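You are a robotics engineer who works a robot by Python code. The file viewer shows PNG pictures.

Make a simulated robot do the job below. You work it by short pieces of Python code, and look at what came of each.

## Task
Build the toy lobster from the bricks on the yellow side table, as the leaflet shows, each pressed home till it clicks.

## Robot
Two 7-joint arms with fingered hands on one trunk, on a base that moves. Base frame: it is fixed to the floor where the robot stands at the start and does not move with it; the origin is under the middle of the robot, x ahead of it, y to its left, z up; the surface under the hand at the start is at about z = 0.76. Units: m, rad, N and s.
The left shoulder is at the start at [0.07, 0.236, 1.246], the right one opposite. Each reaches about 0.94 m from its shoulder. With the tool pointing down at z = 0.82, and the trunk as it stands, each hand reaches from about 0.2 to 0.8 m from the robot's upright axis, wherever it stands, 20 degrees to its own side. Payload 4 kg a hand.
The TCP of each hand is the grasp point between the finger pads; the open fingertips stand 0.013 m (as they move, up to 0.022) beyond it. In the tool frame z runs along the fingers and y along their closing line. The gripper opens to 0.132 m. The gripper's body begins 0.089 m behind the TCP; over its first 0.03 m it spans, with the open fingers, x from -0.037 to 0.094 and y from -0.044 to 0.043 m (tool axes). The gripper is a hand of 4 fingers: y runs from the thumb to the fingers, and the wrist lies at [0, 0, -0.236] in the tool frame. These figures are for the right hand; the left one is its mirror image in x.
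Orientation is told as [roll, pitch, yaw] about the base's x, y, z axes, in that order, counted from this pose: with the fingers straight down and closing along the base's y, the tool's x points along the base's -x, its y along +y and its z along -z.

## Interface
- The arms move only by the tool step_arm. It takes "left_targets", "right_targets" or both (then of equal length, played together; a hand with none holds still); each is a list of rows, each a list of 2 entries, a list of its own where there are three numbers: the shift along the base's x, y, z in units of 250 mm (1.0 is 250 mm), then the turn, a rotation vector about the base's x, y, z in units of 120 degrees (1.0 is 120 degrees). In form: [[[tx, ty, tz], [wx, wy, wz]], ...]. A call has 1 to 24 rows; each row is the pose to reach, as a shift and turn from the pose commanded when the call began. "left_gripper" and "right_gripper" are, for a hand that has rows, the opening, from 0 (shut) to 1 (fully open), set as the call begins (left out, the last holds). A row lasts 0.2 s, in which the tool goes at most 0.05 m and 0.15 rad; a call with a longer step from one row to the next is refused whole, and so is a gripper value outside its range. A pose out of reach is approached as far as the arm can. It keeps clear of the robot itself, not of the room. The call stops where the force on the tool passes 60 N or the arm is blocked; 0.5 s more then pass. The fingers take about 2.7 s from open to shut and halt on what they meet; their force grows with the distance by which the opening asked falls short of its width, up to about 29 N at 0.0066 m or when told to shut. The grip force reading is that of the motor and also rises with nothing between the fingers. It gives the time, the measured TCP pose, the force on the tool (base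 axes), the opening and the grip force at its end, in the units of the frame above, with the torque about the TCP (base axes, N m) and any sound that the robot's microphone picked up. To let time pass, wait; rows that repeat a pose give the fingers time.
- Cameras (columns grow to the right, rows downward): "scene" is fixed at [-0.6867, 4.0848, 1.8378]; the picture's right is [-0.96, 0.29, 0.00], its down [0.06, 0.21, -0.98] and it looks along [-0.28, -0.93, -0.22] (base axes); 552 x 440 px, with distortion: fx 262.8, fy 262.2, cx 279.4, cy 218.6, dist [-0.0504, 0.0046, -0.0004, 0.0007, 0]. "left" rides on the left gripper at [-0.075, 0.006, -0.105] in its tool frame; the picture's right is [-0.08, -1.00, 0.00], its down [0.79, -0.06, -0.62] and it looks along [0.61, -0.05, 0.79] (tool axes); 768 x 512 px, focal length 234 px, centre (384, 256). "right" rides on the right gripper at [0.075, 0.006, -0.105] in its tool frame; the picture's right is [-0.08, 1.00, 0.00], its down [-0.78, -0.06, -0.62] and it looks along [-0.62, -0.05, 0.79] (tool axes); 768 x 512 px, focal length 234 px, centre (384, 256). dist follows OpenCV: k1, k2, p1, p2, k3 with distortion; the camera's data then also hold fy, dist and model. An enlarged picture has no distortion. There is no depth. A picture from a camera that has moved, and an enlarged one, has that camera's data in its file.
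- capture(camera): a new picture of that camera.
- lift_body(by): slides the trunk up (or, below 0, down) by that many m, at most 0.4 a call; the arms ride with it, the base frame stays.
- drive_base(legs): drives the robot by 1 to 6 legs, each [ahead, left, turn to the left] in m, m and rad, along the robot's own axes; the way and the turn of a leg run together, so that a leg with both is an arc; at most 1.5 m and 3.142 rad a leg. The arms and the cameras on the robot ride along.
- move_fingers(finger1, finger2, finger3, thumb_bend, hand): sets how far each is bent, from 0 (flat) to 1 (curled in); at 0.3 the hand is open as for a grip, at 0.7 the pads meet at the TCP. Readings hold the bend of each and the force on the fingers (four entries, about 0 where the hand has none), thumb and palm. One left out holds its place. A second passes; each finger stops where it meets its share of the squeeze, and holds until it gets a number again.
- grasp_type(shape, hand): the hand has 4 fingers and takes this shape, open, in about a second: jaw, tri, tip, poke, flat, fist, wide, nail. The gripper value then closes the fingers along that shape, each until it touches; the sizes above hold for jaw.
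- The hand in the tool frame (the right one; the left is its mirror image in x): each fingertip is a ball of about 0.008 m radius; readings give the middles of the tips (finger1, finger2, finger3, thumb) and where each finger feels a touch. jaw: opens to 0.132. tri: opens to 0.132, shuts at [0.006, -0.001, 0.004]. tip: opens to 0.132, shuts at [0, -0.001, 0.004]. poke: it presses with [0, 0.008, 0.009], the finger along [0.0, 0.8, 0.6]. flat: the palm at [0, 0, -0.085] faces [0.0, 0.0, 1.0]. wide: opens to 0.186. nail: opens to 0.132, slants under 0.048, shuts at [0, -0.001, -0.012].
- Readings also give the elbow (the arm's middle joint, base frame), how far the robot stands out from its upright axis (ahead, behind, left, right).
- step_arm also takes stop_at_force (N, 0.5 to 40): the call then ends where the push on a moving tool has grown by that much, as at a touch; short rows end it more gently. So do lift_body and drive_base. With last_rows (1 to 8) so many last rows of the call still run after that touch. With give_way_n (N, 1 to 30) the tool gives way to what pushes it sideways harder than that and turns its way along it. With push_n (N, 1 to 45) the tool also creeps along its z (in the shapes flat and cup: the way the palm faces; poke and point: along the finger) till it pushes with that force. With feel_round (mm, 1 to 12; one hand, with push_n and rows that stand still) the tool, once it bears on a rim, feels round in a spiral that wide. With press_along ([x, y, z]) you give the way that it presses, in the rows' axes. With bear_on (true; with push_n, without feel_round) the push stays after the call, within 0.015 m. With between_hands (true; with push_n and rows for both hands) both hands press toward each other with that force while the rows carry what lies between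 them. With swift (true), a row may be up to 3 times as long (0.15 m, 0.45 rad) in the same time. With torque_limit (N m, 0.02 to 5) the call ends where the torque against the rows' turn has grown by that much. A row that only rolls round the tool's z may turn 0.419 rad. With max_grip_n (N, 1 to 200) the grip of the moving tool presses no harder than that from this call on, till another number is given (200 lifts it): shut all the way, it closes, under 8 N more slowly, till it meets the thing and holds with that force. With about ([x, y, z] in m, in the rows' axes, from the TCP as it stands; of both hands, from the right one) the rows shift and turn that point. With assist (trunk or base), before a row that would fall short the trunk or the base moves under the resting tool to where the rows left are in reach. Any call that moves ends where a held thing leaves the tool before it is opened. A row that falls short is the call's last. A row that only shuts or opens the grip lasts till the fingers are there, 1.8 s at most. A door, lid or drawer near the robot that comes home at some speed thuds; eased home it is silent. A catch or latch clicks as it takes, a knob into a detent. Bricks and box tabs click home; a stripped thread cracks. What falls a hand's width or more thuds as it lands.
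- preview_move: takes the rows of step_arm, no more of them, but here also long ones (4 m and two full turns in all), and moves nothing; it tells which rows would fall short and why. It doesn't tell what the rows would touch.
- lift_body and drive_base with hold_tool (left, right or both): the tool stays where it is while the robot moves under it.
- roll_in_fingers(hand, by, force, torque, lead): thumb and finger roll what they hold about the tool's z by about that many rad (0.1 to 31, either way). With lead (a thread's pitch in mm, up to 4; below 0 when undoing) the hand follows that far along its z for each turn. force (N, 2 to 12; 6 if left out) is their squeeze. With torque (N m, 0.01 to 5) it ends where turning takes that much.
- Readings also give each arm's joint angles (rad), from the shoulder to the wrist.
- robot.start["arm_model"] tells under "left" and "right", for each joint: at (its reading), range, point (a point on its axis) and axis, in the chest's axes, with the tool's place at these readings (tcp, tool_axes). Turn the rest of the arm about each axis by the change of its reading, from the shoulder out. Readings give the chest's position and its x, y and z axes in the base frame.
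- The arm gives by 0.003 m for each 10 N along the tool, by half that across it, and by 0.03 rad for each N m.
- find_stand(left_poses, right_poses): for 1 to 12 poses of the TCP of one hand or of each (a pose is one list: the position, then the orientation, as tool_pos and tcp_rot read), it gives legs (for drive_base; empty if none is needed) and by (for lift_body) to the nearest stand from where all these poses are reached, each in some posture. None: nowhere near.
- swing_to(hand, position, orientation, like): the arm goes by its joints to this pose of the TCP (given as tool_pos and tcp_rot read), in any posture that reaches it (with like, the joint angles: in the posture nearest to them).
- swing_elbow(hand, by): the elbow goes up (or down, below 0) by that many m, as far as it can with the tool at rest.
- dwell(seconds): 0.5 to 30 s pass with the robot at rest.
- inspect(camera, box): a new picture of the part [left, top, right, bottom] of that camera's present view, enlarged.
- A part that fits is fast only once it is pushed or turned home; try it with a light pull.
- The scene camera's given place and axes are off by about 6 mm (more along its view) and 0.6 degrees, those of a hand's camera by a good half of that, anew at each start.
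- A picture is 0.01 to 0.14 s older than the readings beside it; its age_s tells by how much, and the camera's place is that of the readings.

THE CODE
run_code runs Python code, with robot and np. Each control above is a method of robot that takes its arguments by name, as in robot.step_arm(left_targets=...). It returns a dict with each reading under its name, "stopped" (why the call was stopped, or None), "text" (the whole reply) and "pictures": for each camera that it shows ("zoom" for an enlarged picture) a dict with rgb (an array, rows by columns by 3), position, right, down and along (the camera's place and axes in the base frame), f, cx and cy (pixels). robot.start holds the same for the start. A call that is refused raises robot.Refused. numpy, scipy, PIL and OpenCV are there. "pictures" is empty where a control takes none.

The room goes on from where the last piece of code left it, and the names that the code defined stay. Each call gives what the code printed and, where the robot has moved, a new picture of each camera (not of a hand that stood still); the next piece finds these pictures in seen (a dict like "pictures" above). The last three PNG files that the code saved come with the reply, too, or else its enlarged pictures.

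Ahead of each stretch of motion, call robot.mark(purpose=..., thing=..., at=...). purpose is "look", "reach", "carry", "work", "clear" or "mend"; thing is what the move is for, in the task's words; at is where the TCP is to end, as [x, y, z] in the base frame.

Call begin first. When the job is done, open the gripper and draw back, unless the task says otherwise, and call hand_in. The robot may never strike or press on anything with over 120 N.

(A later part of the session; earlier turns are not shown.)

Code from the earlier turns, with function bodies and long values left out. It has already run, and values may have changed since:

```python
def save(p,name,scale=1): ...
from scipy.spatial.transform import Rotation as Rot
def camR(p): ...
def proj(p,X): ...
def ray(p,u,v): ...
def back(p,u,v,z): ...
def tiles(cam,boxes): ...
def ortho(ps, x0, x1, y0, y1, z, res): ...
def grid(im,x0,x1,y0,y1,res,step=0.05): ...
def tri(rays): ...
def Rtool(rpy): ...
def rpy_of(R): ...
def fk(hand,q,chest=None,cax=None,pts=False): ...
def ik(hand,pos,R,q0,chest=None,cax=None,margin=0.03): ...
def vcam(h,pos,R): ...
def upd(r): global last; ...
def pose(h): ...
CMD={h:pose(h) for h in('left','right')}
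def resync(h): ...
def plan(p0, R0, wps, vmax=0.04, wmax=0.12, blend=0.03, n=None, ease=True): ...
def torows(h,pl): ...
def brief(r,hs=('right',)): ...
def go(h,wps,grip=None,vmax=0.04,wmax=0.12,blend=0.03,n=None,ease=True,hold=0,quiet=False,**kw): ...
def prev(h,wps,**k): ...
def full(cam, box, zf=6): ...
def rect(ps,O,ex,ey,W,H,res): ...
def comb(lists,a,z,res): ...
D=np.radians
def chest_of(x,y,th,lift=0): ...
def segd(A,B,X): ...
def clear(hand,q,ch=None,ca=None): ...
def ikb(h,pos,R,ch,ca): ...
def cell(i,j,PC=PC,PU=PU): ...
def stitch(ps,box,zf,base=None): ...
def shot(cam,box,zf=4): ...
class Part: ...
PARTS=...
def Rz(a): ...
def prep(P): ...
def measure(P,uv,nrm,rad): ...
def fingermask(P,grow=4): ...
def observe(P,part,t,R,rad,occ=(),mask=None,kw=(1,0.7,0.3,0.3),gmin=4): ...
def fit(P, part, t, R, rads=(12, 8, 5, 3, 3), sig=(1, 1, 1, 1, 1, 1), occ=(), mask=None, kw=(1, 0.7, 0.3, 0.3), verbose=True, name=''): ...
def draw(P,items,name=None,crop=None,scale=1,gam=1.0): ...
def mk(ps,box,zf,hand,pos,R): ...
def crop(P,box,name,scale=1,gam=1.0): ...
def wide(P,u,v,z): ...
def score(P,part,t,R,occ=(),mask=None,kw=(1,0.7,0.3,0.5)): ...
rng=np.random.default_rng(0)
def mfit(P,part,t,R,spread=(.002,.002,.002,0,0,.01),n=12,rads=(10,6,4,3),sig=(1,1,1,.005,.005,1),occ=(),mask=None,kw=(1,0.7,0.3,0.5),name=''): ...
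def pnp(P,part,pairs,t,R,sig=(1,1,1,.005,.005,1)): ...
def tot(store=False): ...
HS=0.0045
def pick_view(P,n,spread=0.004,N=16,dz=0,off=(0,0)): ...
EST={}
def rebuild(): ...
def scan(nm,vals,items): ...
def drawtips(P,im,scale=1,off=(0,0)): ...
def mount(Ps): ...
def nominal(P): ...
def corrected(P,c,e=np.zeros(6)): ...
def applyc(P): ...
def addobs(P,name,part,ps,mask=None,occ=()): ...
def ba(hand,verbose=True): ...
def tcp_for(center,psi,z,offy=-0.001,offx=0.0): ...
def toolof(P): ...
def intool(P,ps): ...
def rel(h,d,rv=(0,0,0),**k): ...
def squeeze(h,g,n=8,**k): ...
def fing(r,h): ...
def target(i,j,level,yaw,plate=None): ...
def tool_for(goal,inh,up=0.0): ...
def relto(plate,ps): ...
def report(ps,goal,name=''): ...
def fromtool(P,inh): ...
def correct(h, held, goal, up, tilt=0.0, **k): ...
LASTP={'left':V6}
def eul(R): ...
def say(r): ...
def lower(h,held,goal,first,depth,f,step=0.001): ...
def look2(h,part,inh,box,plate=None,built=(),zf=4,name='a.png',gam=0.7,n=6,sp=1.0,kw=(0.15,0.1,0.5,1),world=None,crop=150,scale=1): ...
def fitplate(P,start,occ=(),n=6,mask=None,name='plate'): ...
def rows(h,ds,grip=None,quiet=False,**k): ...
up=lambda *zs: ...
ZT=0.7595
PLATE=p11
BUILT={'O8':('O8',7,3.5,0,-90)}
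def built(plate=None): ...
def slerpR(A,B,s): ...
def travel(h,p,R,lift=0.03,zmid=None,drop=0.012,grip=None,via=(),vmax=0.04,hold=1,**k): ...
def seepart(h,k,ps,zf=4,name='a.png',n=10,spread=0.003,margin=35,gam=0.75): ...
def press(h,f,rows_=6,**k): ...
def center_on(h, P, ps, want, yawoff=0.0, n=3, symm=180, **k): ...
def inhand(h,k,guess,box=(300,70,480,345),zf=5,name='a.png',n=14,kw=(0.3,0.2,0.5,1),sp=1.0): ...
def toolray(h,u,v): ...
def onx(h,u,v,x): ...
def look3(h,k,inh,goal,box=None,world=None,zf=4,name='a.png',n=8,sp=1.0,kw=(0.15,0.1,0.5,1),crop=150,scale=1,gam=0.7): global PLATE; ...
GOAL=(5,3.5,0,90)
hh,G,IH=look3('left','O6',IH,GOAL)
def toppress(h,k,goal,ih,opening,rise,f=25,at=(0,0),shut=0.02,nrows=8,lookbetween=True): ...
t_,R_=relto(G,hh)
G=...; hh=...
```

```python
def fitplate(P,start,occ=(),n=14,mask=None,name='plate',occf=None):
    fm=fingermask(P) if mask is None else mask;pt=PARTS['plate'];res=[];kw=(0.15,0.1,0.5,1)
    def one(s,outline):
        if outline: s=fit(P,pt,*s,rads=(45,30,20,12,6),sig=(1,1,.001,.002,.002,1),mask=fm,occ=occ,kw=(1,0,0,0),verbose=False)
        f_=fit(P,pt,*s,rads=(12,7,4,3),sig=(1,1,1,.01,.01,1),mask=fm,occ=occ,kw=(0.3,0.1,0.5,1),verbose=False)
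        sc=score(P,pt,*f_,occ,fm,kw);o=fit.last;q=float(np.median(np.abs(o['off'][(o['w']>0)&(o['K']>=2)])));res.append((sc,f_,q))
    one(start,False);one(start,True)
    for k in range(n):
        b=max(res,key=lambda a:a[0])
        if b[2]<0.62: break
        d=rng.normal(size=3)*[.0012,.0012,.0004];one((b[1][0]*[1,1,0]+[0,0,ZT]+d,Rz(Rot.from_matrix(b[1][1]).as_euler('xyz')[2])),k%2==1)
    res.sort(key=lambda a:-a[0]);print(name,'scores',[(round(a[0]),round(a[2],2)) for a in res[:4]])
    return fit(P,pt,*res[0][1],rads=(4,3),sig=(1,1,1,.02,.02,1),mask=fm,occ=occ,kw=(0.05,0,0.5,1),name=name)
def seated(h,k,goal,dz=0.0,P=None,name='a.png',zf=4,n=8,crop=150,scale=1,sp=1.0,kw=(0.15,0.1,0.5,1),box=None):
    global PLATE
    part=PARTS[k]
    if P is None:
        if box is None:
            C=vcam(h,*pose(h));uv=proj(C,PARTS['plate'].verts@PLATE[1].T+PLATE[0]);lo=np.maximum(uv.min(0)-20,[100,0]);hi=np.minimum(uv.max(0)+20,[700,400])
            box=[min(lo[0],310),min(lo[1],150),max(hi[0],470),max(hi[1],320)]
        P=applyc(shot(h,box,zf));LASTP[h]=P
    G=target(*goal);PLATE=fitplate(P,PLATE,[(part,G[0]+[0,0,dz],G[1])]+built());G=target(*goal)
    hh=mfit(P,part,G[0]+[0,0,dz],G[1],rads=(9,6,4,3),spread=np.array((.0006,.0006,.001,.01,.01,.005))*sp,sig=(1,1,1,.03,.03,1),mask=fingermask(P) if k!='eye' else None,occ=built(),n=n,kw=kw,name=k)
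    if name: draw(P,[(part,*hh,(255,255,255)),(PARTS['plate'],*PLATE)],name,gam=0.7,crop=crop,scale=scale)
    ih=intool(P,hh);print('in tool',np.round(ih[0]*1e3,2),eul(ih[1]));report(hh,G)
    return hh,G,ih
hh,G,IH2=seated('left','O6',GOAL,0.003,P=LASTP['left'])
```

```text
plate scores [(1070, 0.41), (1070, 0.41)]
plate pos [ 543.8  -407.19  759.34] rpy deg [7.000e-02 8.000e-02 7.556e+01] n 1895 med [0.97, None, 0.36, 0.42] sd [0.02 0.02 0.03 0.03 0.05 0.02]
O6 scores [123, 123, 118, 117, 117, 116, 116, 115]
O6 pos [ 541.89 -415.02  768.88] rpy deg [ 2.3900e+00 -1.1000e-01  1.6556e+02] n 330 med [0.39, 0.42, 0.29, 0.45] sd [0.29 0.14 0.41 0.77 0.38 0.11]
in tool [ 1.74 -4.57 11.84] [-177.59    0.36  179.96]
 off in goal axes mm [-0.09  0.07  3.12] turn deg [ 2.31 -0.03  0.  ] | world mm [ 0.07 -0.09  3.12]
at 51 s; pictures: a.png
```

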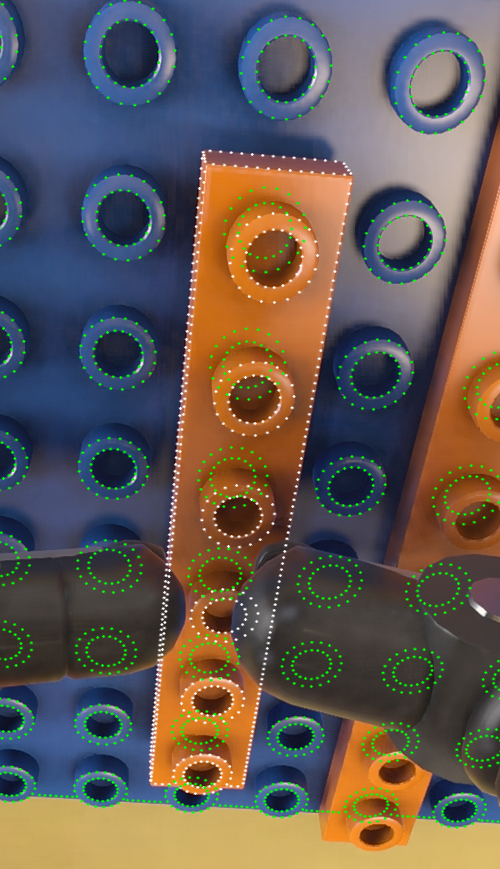

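```python
def overtop(h,k,ih,at=(0,0),y0=-0.0013,dz=0.0):
    top=ih[0]+ih[1]@np.array([at[0],at[1],PARTS[k].h+HS]);Rt=toolof(LASTP[h])[1]
    d=Rt@np.array([top[0],top[1]-y0,0]);d[2]=dz;return d
d=overtop('left','O6',IH2);print(d)
r=rows('left',[d],quiet=True)
r=press('left',25,7)
hh,G,IH2=seated('left','O6',GOAL)
```

```text
[0.00267134 0.00313656 0.        ]
t=53.4 stopped=None
 left pos [0.5445, -0.4162, 0.7686] rot [-0.003, 0.001, 2.891] F [-3.9, 2.5, 26.0] M [0.15, -0.14, 0.09] w 0.0063 ff 8.0 q [1.354, -0.115, -1.819, 1.042, -1.272, -0.079, 1.169]
  mean F [-1.87, 2.07, 15.29]
[[-0.0234, 0.0914, -0.003], [0.0001, 0.0087, -0.0118], [0.0228, 0.0907, -0.0027], [0.0005, -0.0115, -0.0134]] [1.5, 10.2, 2.7, 0.0, 27.6, 0.0] [[-0.0232, 0.087, 0.0012], [0.0024, 0.0048, -0.005], [0.0224, 0.0864, 0.0014], [0.0026, -0.0056, -0.0059]] [0.12, 0.75, 0.13, 0.92]
plate scores [(1067, 0.43), (1067, 0.43)]
plate pos [ 543.98 -407.39  759.56] rpy deg [-3.000e-02  6.000e-02  7.553e+01] n 1923 med [0.63, None, 0.37, 0.46] sd [0.02 0.02 0.03 0.03 0.04 0.02]
O6 scores [118, 118, 118, 118, 117, 74, 46, 45]
O6 pos [ 542.04 -415.24  766.08] rpy deg [-7.5000e-01  1.1000e-01  1.6557e+02] n 280 med [0.55, 0.43, 0.3, 0.42] sd [0.26 0.19 0.35 1.04 0.4  0.11]
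in tool [ 0.52 -1.51  1.98] [1.7949e+02 1.6000e-01 1.7998e+02]
 off in goal axes mm [-0.09  0.09  0.11] turn deg [-0.81  0.07  0.04] | world mm [ 0.06 -0.11  0.11]
at 53 s; pictures: scene, left, a.png
```

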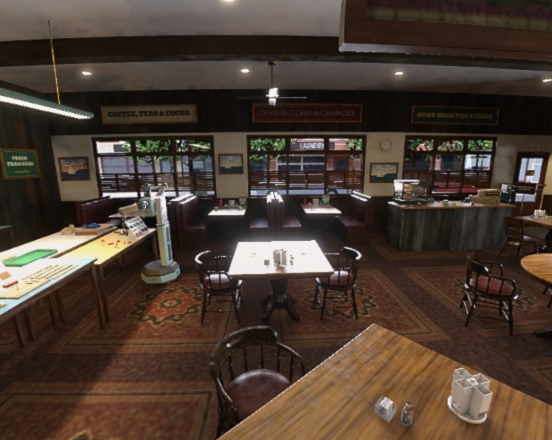

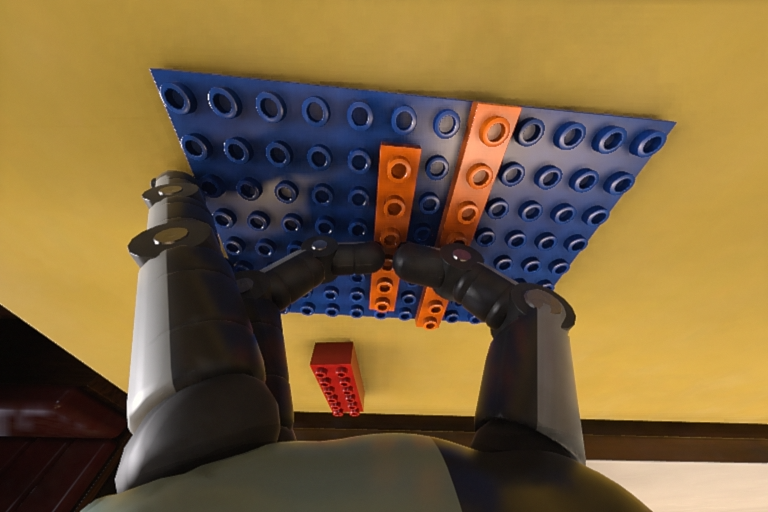

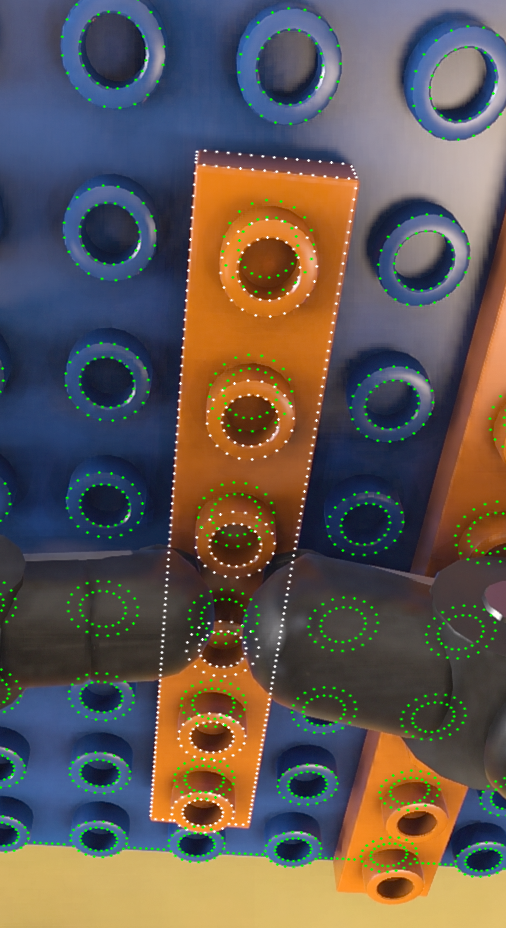

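```python
print(r['text'])
Z=robot.inspect(camera='left',box=[350,120,470,200])['pictures']['zoom'];save(Z,'a.png',1.5)
```

```text
clock: 53.4
left_tool_pos: [0.5445, -0.4162, 0.7686]
left_tcp_rot: [-0.003, 0.001, 2.891]
left_contact_force: [-3.9, 2.5, 26.0]
left_mean force: [-1.87, 2.07, 15.29]
left_moment: [0.15, -0.14, 0.09]
left_grip_width: 0.0063
left_finger_force: 8.0
left_shape: nail
left_bend: [0.12, 0.75, 0.13, 0.92]
left_finger forces: [1.5, 10.2, 2.7, 0.0, 27.6, 0.0]
left_fingertips: [[-0.0234, 0.0914, -0.003], [0.0001, 0.0087, -0.0118], [0.0228, 0.0907, -0.0027], [0.0005, -0.0115, -0.0134]]
left_touch: [[-0.0232, 0.087, 0.0012], [0.0024, 0.0048, -0.005], [0.0224, 0.0864, 0.0014], [0.0026, -0.0056, -0.0059]]
left_joint angles: [1.354, -0.115, -1.819, 1.042, -1.272, -0.079, 1.169]
left_elbow: [0.4841, -0.1521, 1.1652]
right_tool_pos: [0.2258, -0.6753, 1.1061]
right_tcp_rot: [0.003, 0.0, 0.269]
right_contact_force: [-0.5, -0.4, -0.6]
right_mean force: [0.05, 0.14, -0.13]
right_moment: [-0.01, -0.02, 0.01]
right_grip_width: 0.132
right_finger_force: 0.0
right_shape: jaw
right_bend: [0.3, 0.3, 0.3, 0.3]
right_finger forces: [0.0, 0.0, 0.0, 0.0, 0.0, 0.1]
right_fingertips: [[0.0227, 0.0739, 0.0054], [-0.0002, 0.0744, 0.0047], [-0.0231, 0.0739, 0.0053], [-0.0003, -0.0744, 0.0035]]
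right_joint angles: [0.449, 2.276, -0.159, 2.487, -1.225, 0.658, 0.298]
right_elbow: [-0.0653, -0.7079, 1.4595]
left joints allow a turn about the tool's z of: [4.712, -1.92]
trunk travel left (down, up): [-0.727, 0.213]
robot x, y, heading: [0.0541, -0.2183, -0.242]
stands out: [0.585, 0.288, 0.298, 0.59]
chest position: [0.0543, -0.2181, 1.2485]
chest axes: [[0.9698, -0.2438, 0.0002], [0.2438, 0.9698, 0.0014], [-0.0006, -0.0013, 1.0]]
at 53 s; pictures: a.png
```

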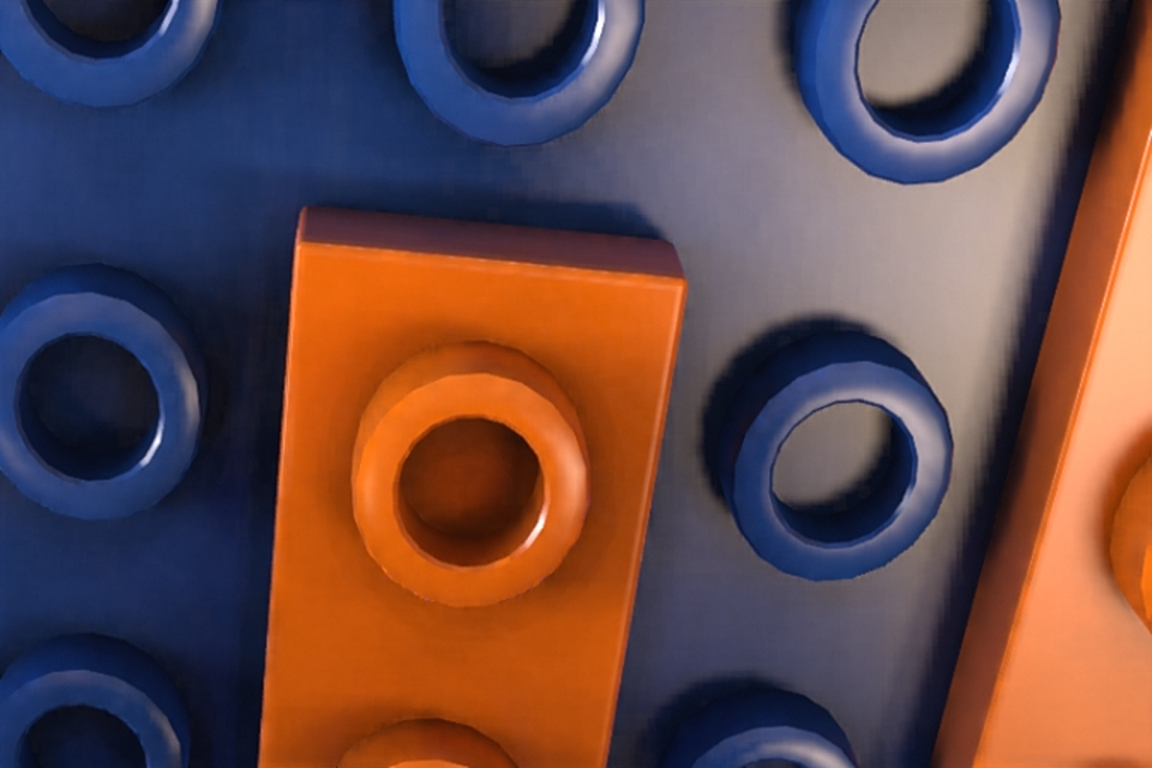

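```python
r=press('left',34,5)
hh,G,IH2=seated('left','O6',GOAL)
```

```text
t=54.6 stopped=None
 left pos [0.5445, -0.4166, 0.7681] rot [-0.005, 0.005, 2.893] F [-3.9, 2.9, 34.2] M [0.24, -0.15, 0.09] w 0.0069 ff 7.7 q [1.353, -0.119, -1.82, 1.035, -1.272, -0.08, 1.168]
  mean F [-4.13, 3.44, 32.12]
  >> heard: click
[[-0.0234, 0.0914, -0.003], [-0.0008, 0.0086, -0.0129], [0.0228, 0.0907, -0.0027], [0.0002, -0.0122, -0.0145]] [1.5, 11.3, 3.4, 0.0, 36.0, 0.0] [[-0.0237, 0.0857, 0.0004], [0.0019, 0.005, -0.006], [0.023, 0.087, -0.0001], [0.0022, -0.0059, -0.0059]] [0.12, 0.75, 0.13, 0.93]
plate scores [(1065, 0.45), (1041, 0.56)]
plate pos [ 543.92 -408.44  759.56] rpy deg [1.400e-01 6.000e-02 7.571e+01] n 1925 med [0.84, None, 0.38, 0.47] sd [0.02 0.02 0.03 0.03 0.04 0.02]
O6 scores [119, 119, 119, 118, 118, 73, 56, 35]
O6 pos [ 542.03 -416.31  766.04] rpy deg [-5.1000e-01 -6.0000e-02  1.6574e+02] n 277 med [0.5, 0.32, 0.33, 0.43] sd [0.27 0.13 0.36 0.72 0.35 0.11]
in tool [ 0.52 -1.87  1.56] [179.83   0.34 179.97]
 off in goal axes mm [-0.09  0.1   0.07] turn deg [-0.57  0.08  0.03] | world mm [ 0.06 -0.12  0.07]
at 55 s; pictures: scene, a.png
```

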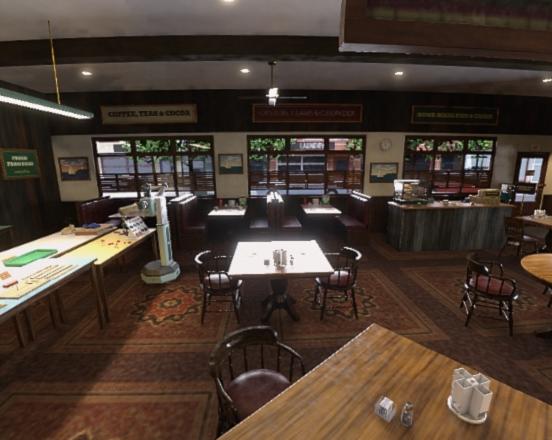

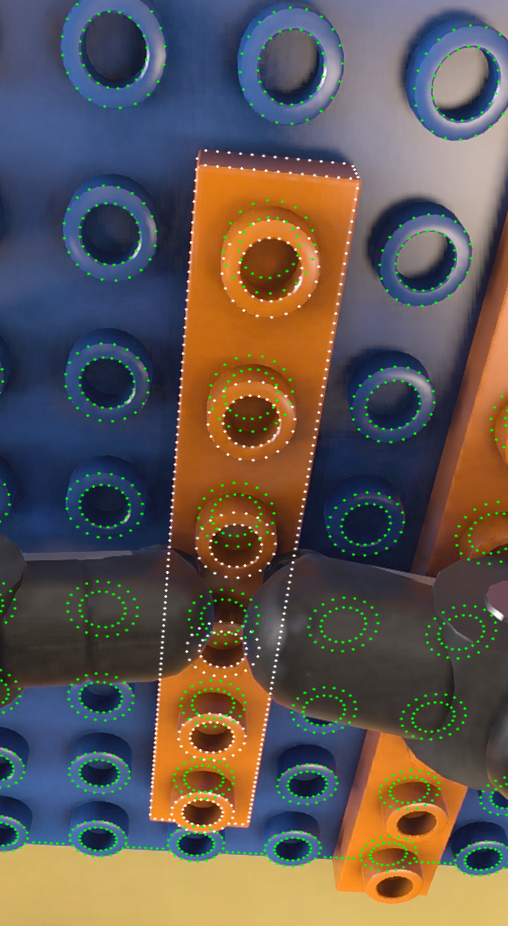

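```python
BUILT['O6a']=('O6',5,3.5,0,90)
robot.mark(purpose='clear',thing='orange 1x6 plate',at=[0.5445,-0.4166,0.785])
r=rows('left',up(9,16,26),grip=0.09)
resync('left')
robot.mark(purpose='reach',thing='orange 1x6 plate',at=[0.464,0.355,0.7585])
p,R=tcp_for(EST['O6b'][0],D(132.9),0.782,offy=-0.002)
r=travel('left',p,R,lift=0.03,via=[(0.59,-0.15,0.835),(0.57,0.15,0.835)],drop=0.03,grip=0.22,vmax=0.046)
print(r['left_elbow'])
V,f=seepart('left','O6',EST['O6b'],n=14)
```

```text
t=55.7 stopped=None
 left pos [0.5458, -0.414, 0.7808] rot [0.001, -0.005, 2.892] F [-0.4, 0.3, 0.1] M [0.04, 0.02, 0.0] w 0.0111 ff 0.1 q [1.372, -0.093, -1.794, 1.086, -1.297, -0.08, 1.185]
[[-0.023, 0.0928, -0.0041], [0.0, 0.0122, -0.0114], [0.0238, 0.0948, -0.0058], [-0.0009, -0.0148, -0.0139]] [0.0, 0.1, 0.0, 0.0, 0.0, 0.0] None [0.11, 0.73, 0.09, 0.92]
t=60.9 stopped=None
 left pos [0.4604, 0.352, 0.7802] rot [-0.001, 0.002, 2.319] F [0.0, -0.3, -0.6] M [0.03, -0.01, -0.01] w 0.0266 ff 0.0 q [1.705, 1.826, -2.161, 1.623, -1.107, -0.056, -0.784]
[0.2063, 0.3425, 1.2237]
O6 scores [248, 248, 248, 247, 198, 173, 135, 130]
O6 pos [461.88 358.36 760.32] rpy deg [-7.0000e-02  1.0000e-02  1.3299e+02] n 340 med [0.34, 0.4, 0.2, 0.33] sd [0.09 0.07 0.19 0.15 0.15 0.07]
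in tool [-1.84 -7.16 21.27] [-179.88    0.35  179.71]
at 61 s; pictures: scene, left, a.png
```

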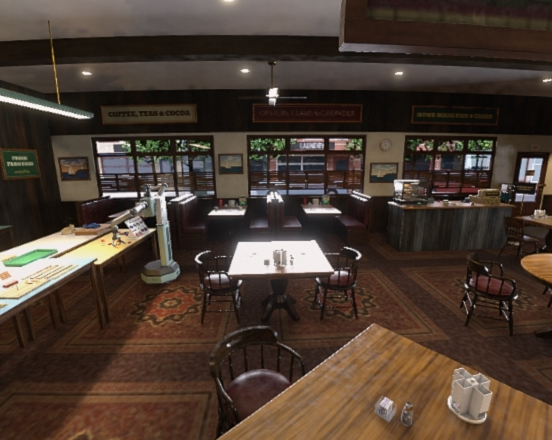

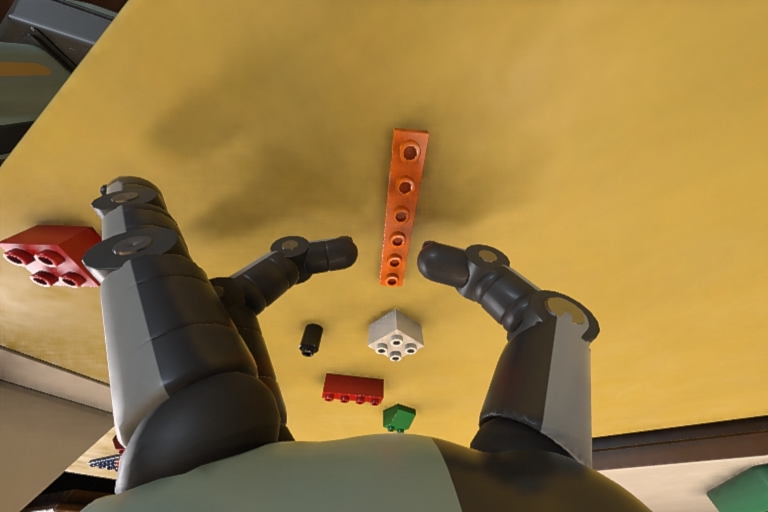

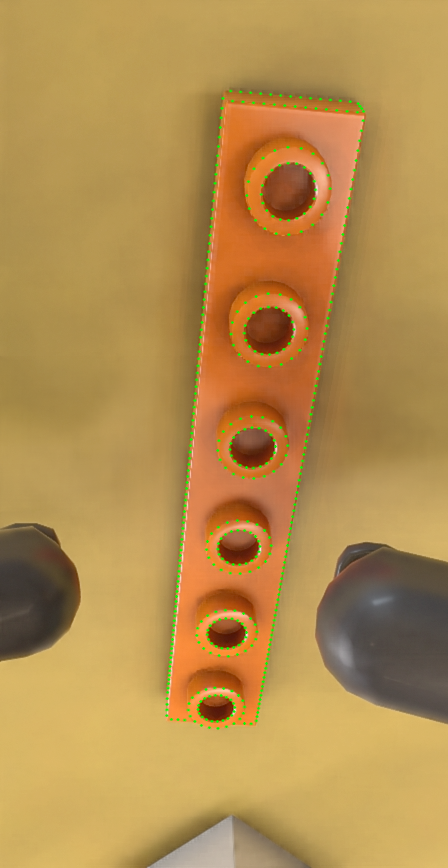

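```python
r=center_on('left',V,f,(0,-0.0018,-0.0011))
r=squeeze('left',0.0,8)
robot.mark(purpose='carry',thing='orange 1x6 plate',at=[0.535,-0.45,0.769])
r=rel('left',[0,0,0.03],vmax=0.008);fing(r,'left')
IH=inhand('left','O6',(np.array([0,-0.003,0.001]),np.diag([-1.,1,-1])),box=(310,110,470,325))
```

```text
shift [  2.84   4.93 -22.36] turn [0.14 0.38 0.29]
t=62.2 stopped=None
 left pos [0.4651, 0.3568, 0.7579] rot [0.004, -0.003, 2.326] F [-1.0, -0.8, 0.9] M [-0.01, 0.0, 0.03] w 0.0266 ff 0.1 q [1.599, 1.749, -2.18, 1.562, -0.993, 0.0, -0.756]
t=63.5 stopped=None
 left pos [0.4648, 0.3566, 0.758] rot [0.003, -0.003, 2.325] F [0.0, 0.8, 1.1] M [-0.03, -0.04, -0.03] w 0.0122 ff 6.5 q [1.6, 1.751, -2.18, 1.564, -0.995, -0.002, -0.756]
[-0.0006, 0.0125, -0.0123] [0.0001, -0.017, -0.013] [0.1, 2.7, 0.1, 0.0, 2.5, 0.0] ['left_touch: [-, [0.0, 0.0056, -0.009], -, [-0.0003, -0.0098, -0.0083]]']
t=65.2 stopped=None
 left pos [0.4653, 0.3591, 0.7877] rot [0.003, -0.003, 2.325] F [1.2, 0.4, -0.9] M [0.0, 0.0, 0.03] w 0.0082 ff 7.7 q [1.606, 1.801, -2.068, 1.604, -1.112, -0.023, -0.771]
[[-0.0223, 0.0856, 0.001], [-0.0003, 0.0116, -0.0117], [0.0223, 0.08, 0.0029], [0.0006, -0.0168, -0.0119]] [0.1, 6.6, 0.0, 0.0, 6.6, 0.0] [None, [0.0005, 0.0055, -0.0034], None, [-0.0002, -0.0096, -0.0029]] [0.18, 0.73, 0.25, 0.56]
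held scores [136, 136, 136, 136, 136, 135, 133, 104]
held pos [464.2  359.03 787.8 ] rpy deg [ -0.64   0.18 133.36] n 310 med [0.3, 0.38, 0.48, 0.56] sd [0.16 0.13 0.23 0.49 0.54 0.08]
in tool [-0.32 -3.01  0.97] [179.2   -0.35 179.83]
at 65 s; pictures: scene, left, a.png
```

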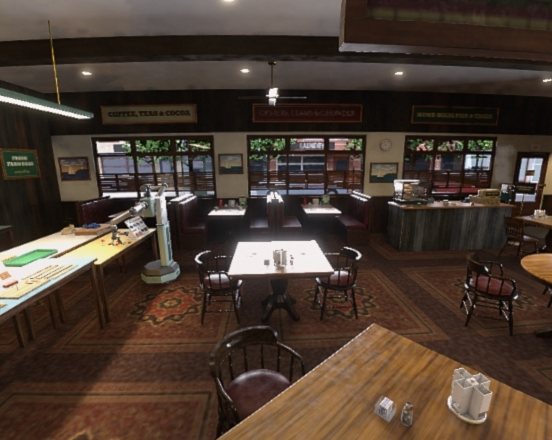

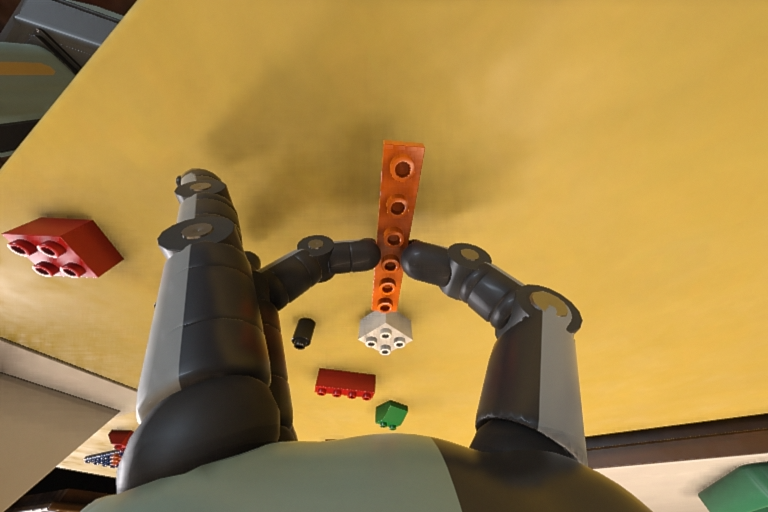

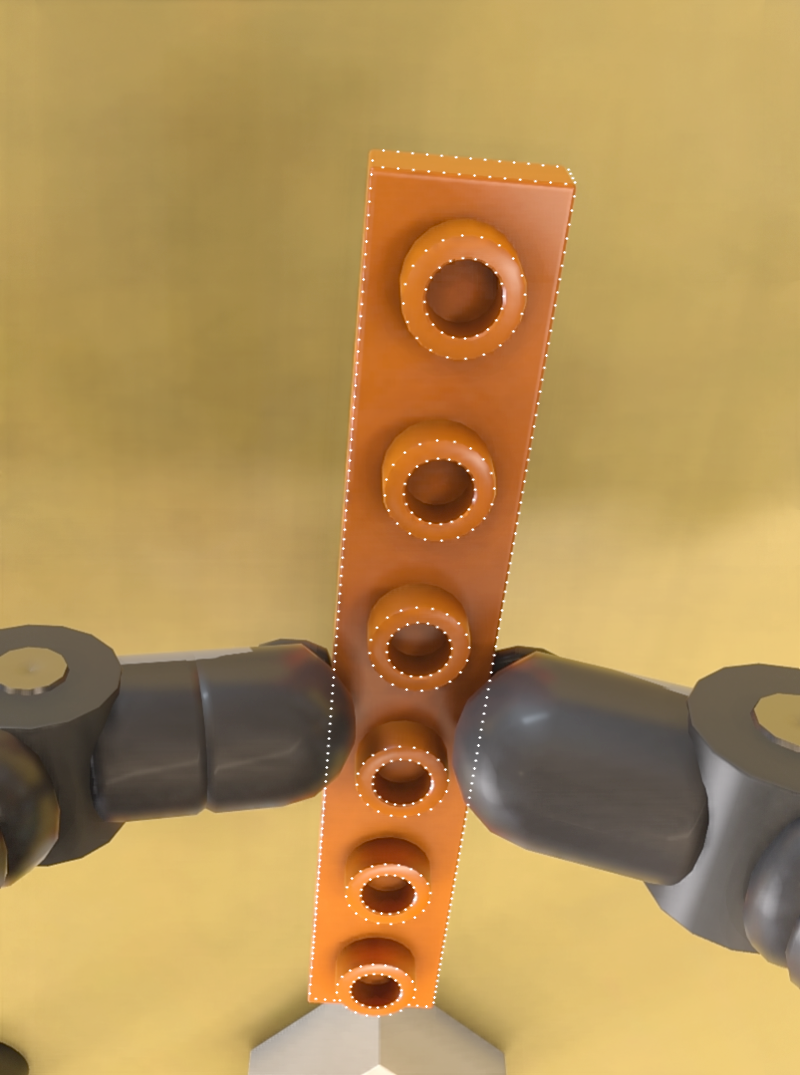

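```python
GOAL=(3,3.5,0,90)
p,R=tool_for(target(*GOAL),IH,0.016);R=Rtool((0,0,rpy_of(R)[2]))
r=travel('left',p,R,lift=0.025,via=[(0.57,0.15,0.835),(0.59,-0.15,0.835)],drop=0.025,vmax=0.046);fing(r,'left');print(r['left_elbow'])
hh,G,IH=look3('left','O6',IH,GOAL)
```

```text
t=70.8 stopped=None
 left pos [0.5325, -0.4513, 0.7804] rot [-0.002, 0.005, 2.892] F [-0.6, -0.9, -0.6] M [0.01, 0.0, -0.02] w 0.0081 ff 7.5 q [1.436, -0.234, -1.951, 0.998, -1.203, 0.068, 1.267]
[[-0.0223, 0.0856, 0.001], [-0.0003, 0.0116, -0.0117], [0.023, 0.0782, 0.0028], [0.0006, -0.0168, -0.0119]] [0.0, 6.5, 0.1, 0.0, 6.4, 0.0] [None, [0.0006, 0.0067, -0.0035], None, [0.0002, -0.0104, -0.0052]] [0.18, 0.73, 0.26, 0.56]
[0.4681, -0.1901, 1.1932]
held scores [133, 133, 132, 132, 94, 75, 46, 36]
held pos [ 529.22 -450.66  779.33] rpy deg [  0.61   0.52 165.86] n 306 med [0.57, 0.5, 0.25, 0.44] sd [0.26 0.13 0.34 0.7  0.34 0.1 ]
plate scores [(1003, 0.38), (325, 1.42)]
plate pos [ 545.23 -407.22  759.25] rpy deg [4.000e-02 1.000e-01 7.526e+01] n 1759 med [1.24, None, 0.31, 0.44] sd [0.03 0.02 0.04 0.03 0.04 0.02]
in tool [ 0.05 -2.81  1.03] [-1.7931e+02 -1.6000e-01  1.7979e+02]
 off in goal axes mm [ 4.45  6.12 13.6 ] turn deg [0.5  0.57 0.6 ] | world mm [-5.85 -4.77 13.61]
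at 71 s; pictures: scene, left, a.png
```

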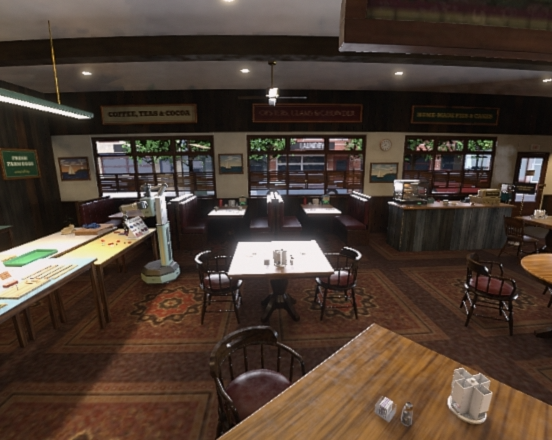

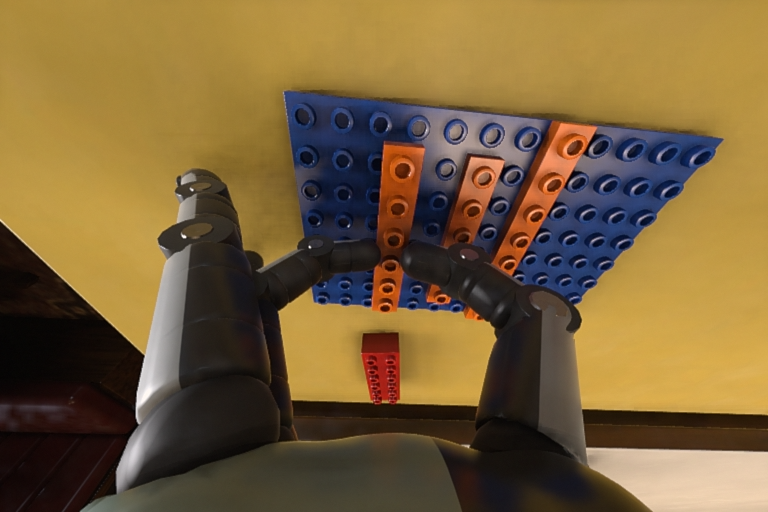

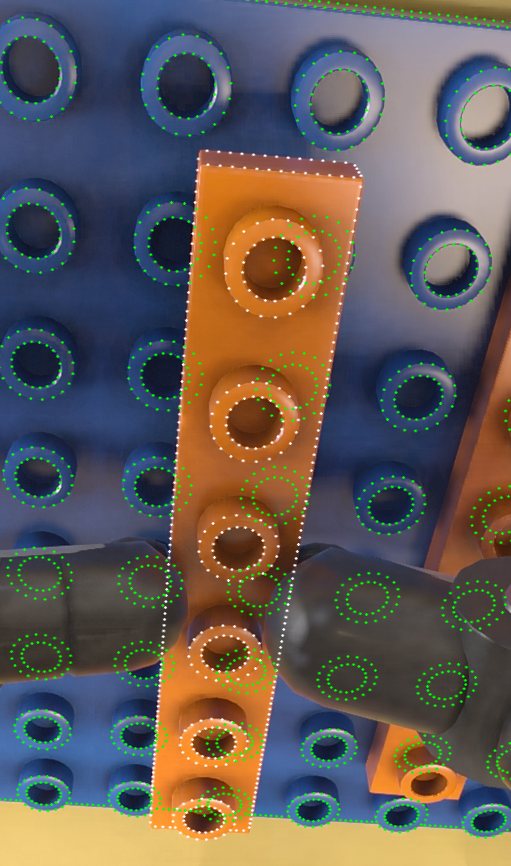

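```python
r=correct('left',hh,G,0.0068,n=2,hold=1)
hh,G,IH=look3('left','O6',IH,GOAL,name=None)
t_,R_=relto(G,hh)
if np.abs(t_[:2]).max()<0.0013 and abs(eul(R_)[2])<0.6:
    robot.mark(purpose='work',thing='orange 1x6 plate',at=[0.538,-0.447,0.769])
    r=lower('left',hh,G,0.0057,-0.0015,4)
    hh,G,IH=look3('left','O6',IH,GOAL)
```

```text
shift mm [ 5.82  4.77 -6.81] turn deg [ 0.    0.   -0.61]
t=71.7 stopped=None
 left pos [0.5379, -0.4464, 0.7736] rot [-0.004, 0.001, 2.878] F [0.4, -0.2, 0.5] M [-0.04, -0.01, 0.0] w 0.0081 ff 7.8 q [1.429, -0.227, -1.963, 0.988, -1.194, 0.073, 1.239]
held scores [135, 134, 134, 134, 134, 134, 134, 102]
held pos [ 534.39 -443.72  774.04] rpy deg [  0.51   0.38 165.03] n 308 med [0.62, 0.3, 0.23, 0.45] sd [0.26 0.13 0.33 0.69 0.34 0.1 ]
plate scores [(999, 0.41), (343, 1.32)]
plate pos [ 545.   -405.87  759.86] rpy deg [5.000e-02 1.200e-01 7.525e+01] n 1795 med [0.45, None, 0.31, 0.47] sd [0.02 0.02 0.03 0.03 0.04 0.02]
in tool [ 0.07 -2.81  1.06] [-1.7929e+02 -1.7000e-01  1.7980e+02]
 off in goal axes mm [ 0.64 -0.67  7.7 ] turn deg [ 0.39  0.43 -0.22] | world mm [-0.44  0.82  7.7 ]
shift [ 0.45 -0.82 -2.  ] rows 8
t=73.6 stopped=stopped in row 7 (left hand): the force on the tool changed by as much as was asked; the commanded pose now lies on the row's line, as far along as the tool got
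 left pos [0.5392, -0.4488, 0.7701] rot [0.0, 0.003, 2.877] F [0.2, -0.3, 0.9] M [-0.11, -0.01, -0.01] w 0.008 ff 7.3 q [1.421, -0.232, -1.969, 0.969, -1.185, 0.073, 1.229]
[[-0.0223, 0.0856, 0.001], [-0.0003, 0.0116, -0.0117], [0.023, 0.0782, 0.0028], [0.0006, -0.0168, -0.0119]] [0.0, 6.4, 1.3, 0.0, 6.5, 0.0] [None, [-0.0007, 0.0067, -0.0041], [0.0233, 0.0783, 0.0099], [0.0017, -0.0103, -0.0028]] [0.18, 0.73, 0.26, 0.56]
held scores [133, 133, 133, 133, 132, 132, 53, 42]
held pos [ 535.41 -447.05  769.45] rpy deg [ 8.2000e-01 -5.0000e-02  1.6512e+02] n 301 med [0.49, 0.47, 0.26, 0.44] sd [0.26 0.13 0.34 0.69 0.34 0.11]
plate scores [(999, 0.44), (350, 1.3)]
plate pos [ 545.6  -408.38  759.65] rpy deg [ 0.11  0.15 75.08] n 1784 med [0.46, None, 0.33, 0.48] sd [0.02 0.02 0.03 0.03 0.04 0.02]
in tool [ 0.02 -2.81  1.1 ] [-179.2     0.26  179.68]
 off in goal axes mm [-0.09  0.02  3.3 ] turn deg [0.67 0.06 0.04] | world mm [ 0.1  -0.03  3.3 ]
at 74 s; pictures: scene, left, a.png
```

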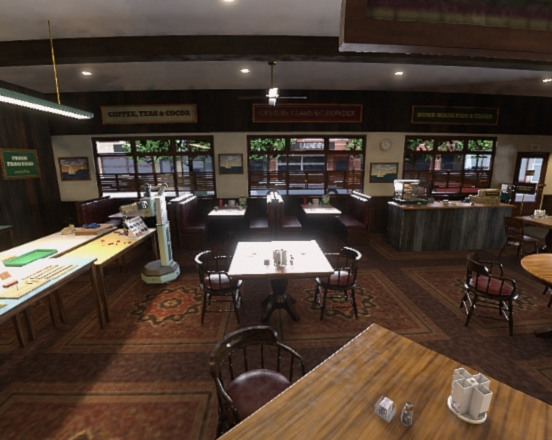

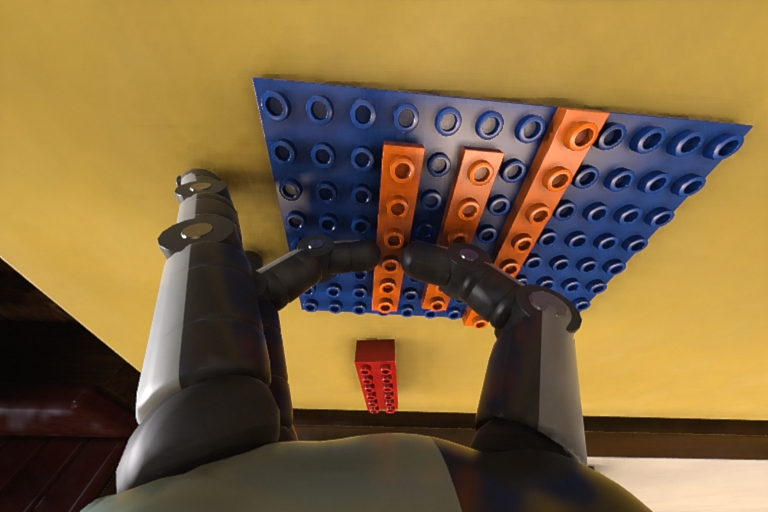

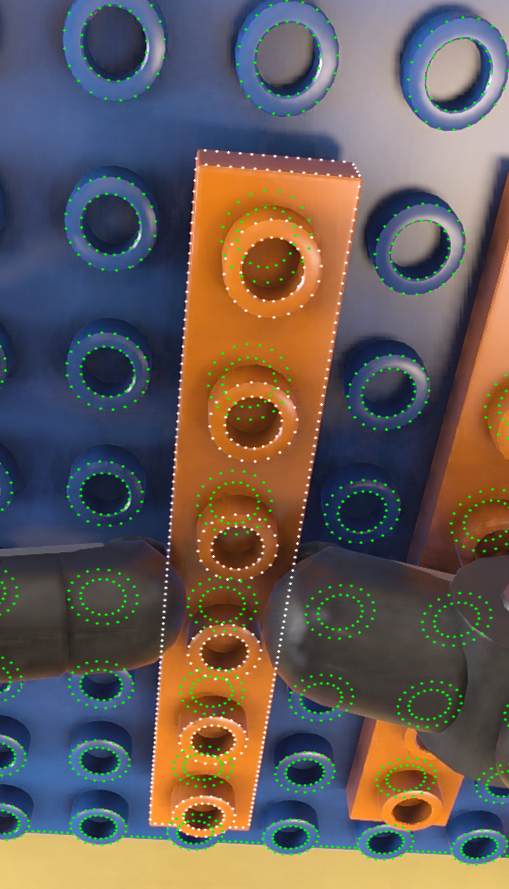

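```python
r=rows('left',up(0.3,0.8,2,7,10.5),grip=0.16)
hh,G,IH2=seated('left','O6',GOAL,0.003,name=None)
t_,R_=relto(G,hh)
if np.abs(t_[:2]).max()<0.0008 and t_[2]<0.0042:
    d=overtop('left','O6',IH2,y0=-0.0015);print(d)
    r=rows('left',[d*0.6,d,d],grip=0.0,max_grip_n=8)
    r=press('left',28,9)
    hh,G,IH2=seated('left','O6',GOAL)
```

```text
t=76.0 stopped=None
 left pos [0.5376, -0.4456, 0.78] rot [-0.001, 0.003, 2.877] F [-0.5, 0.1, 0.2] M [0.01, -0.01, 0.01] w 0.0207 ff 0.0 q [1.438, -0.22, -1.951, 0.998, -1.203, 0.072, 1.241]
[[-0.0233, 0.1025, -0.012], [-0.0004, 0.0191, -0.0098], [0.0232, 0.099, -0.0091], [0.0002, -0.0198, -0.0118]] [0.0, 0.1, 0.0, 0.0, 0.0, 0.0] None [0.0, 0.69, 0.04, 0.53]
plate scores [(1065, 0.4), (403, 1.2)]
plate pos [ 546.48 -406.7   760.1 ] rpy deg [ 0.12  0.09 75.  ] n 1881 med [0.44, None, 0.31, 0.44] sd [0.02 0.02 0.04 0.03 0.04 0.02]
O6 scores [135, 135, 135, 135, 134, 134, 51, 50]
O6 pos [ 536.24 -445.38  769.85] rpy deg [-8.1000e-01 -1.0000e-02  1.6505e+02] n 315 med [0.81, 0.37, 0.26, 0.38] sd [0.28 0.19 0.39 1.05 0.44 0.11]
in tool [ 0.77 -1.64 11.32] [179.35   0.21 179.69]
 off in goal axes mm [-0.1   0.03  3.29] turn deg [-0.9   0.1   0.05] | world mm [ 0.1  -0.05  3.29]
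[ 0.00078793 -0.00018842  0.        ]
t=77.9 stopped=None
 left pos [0.5389, -0.4472, 0.7806] rot [-0.003, 0.003, 2.877] F [-0.4, 0.2, 0.5] M [0.02, 0.0, 0.02] w 0.0002 ff 7.9 q [1.438, -0.223, -1.953, 0.991, -1.204, 0.075, 1.236]
[[-0.0244, 0.0951, -0.0057], [-0.0001, 0.0042, -0.0109], [0.0229, 0.0953, -0.0063], [-0.0009, -0.0092, -0.0128]] [0.1, 0.1, 0.1, 0.0, 0.0, 0.0] None [0.08, 0.76, 0.09, 0.88]
t=79.8 stopped=None
 left pos [0.5403, -0.4471, 0.769] rot [0.003, 0.014, 2.879] F [-2.1, 4.7, 27.8] M [-0.24, -0.1, 0.02] w 0.0018 ff 7.4 q [1.414, -0.234, -1.967, 0.953, -1.182, 0.068, 1.216]
  mean F [-1.61, 2.58, 18.33]
  >> heard: click
[[-0.0225, 0.0796, 0.0026], [-0.0002, 0.0032, -0.0141], [0.0231, 0.0781, 0.003], [-0.0001, -0.0092, -0.0167]] [1.6, 23.8, 1.0, 0.1, 0.0, 0.0] [[-0.0231, 0.0798, 0.0103], [0.0019, 0.0002, -0.0117], [0.0225, 0.0778, 0.009], None] [0.25, 0.78, 0.26, 0.92]
plate scores [(1012, 0.42), (1012, 0.42)]
plate pos [ 547.02 -406.23  759.24] rpy deg [ 0.09  0.08 75.12] n 1817 med [0.43, None, 0.3, 0.48] sd [0.02 0.02 0.03 0.03 0.04 0.02]
O6 scores [110, 109, 109, 109, 109, 109, 52, 46]
O6 pos [ 536.87 -444.98  765.56] rpy deg [4.7000e-01 1.0000e-02 1.6519e+02] n 260 med [0.52, 0.34, 0.3, 0.44] sd [0.27 0.14 0.38 0.74 0.36 0.11]
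in tool [-1.12 -2.12  4.35] [-179.67    0.73  179.61]
 off in goal axes mm [-0.13  0.06 -0.13] turn deg [0.39 0.1  0.07] | world mm [ 0.11 -0.09 -0.13]
at 80 s; pictures: scene, left, a.png
```

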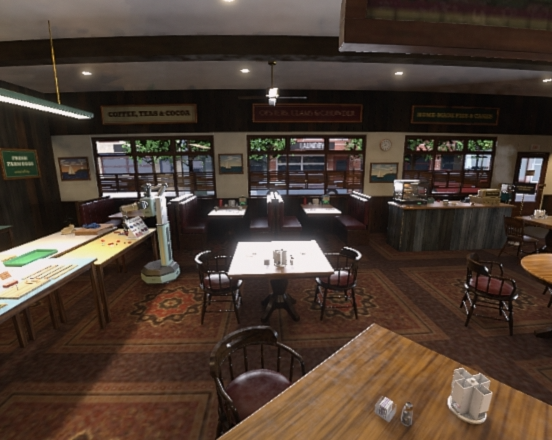

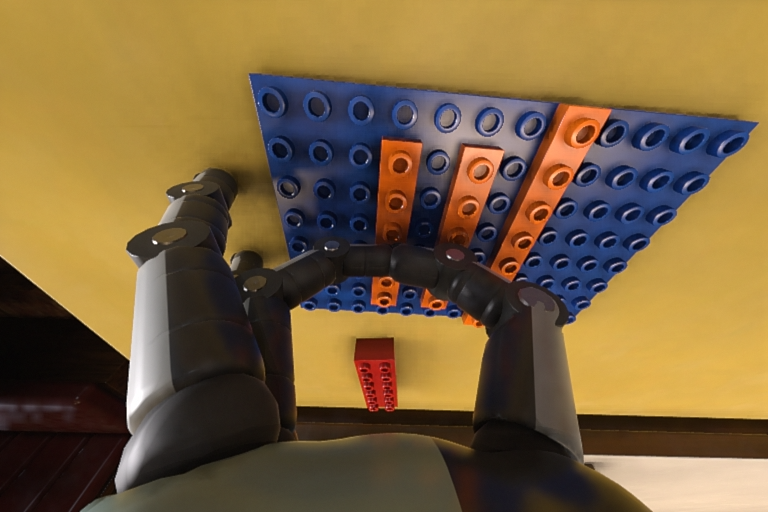

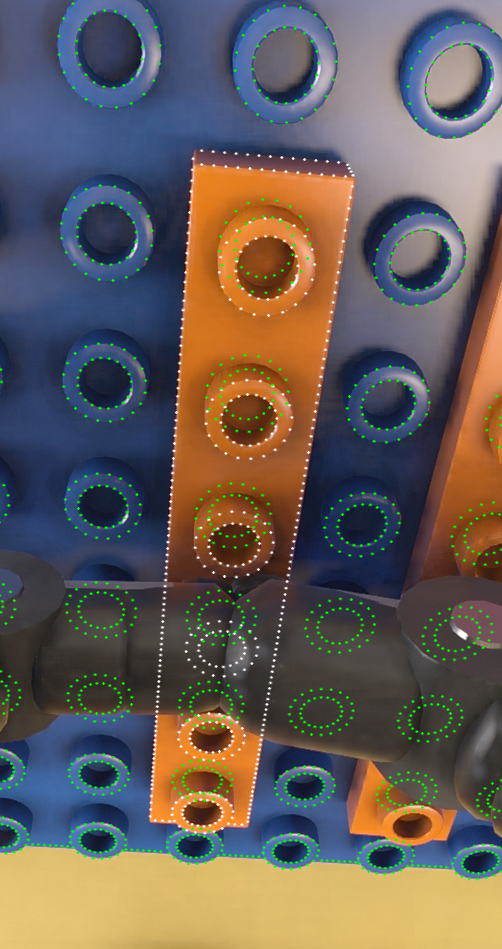

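```python
BUILT['O6b']=('O6',3,3.5,0,90)
robot.mark(purpose='reach',thing='red 2x4 slope (tail)',at=[0.586,0.185,0.779])
p,R=tcp_for(EST['tail'][0],D(124.4),0.80,offy=-0.001,offx=-0.003)
p0,R0c=CMD['left']
r=rows('left',up(10,20,34),quiet=True)
r=travel('left',p,R,lift=0.015,via=[(0.59,-0.15,0.84)],drop=0.03,grip=0.60,vmax=0.046);fing(r,'left')
V,f=seepart('left','S24',EST['tail'],n=14)
```

```text
t=85.0 stopped=None
 left pos [0.5888, 0.1828, 0.8007] rot [0.002, 0.006, 2.17] F [0.0, 0.6, 0.3] M [0.02, -0.01, 0.02] w 0.0783 ff 0.0 q [1.698, 1.356, -2.159, 1.682, -1.101, -0.019, -0.412]
[[-0.0229, 0.1029, -0.0123], [0.0001, 0.0465, 0.0051], [0.0231, 0.1019, -0.0118], [0.0002, -0.049, 0.004]] [0.1, 0.0, 0.0, 0.0, 0.0, 0.0] None [0.01, 0.46, 0.01, 0.46]
S24 scores [242, 242, 242, 242, 242, 242, 242, 242]
S24 pos [586.94 186.11 759.22] rpy deg [ 1.100e-01 -1.000e-02 -5.558e+01] n 349 med [0.12, 0.29, 0.55, 0.37] sd [0.08 0.09 0.19 0.13 0.14 0.14]
in tool [-1.   -2.11 41.85] [-1.7982e+02 -2.9000e-01 -9.0000e-02]
at 85 s; pictures: scene, left, a.png
```

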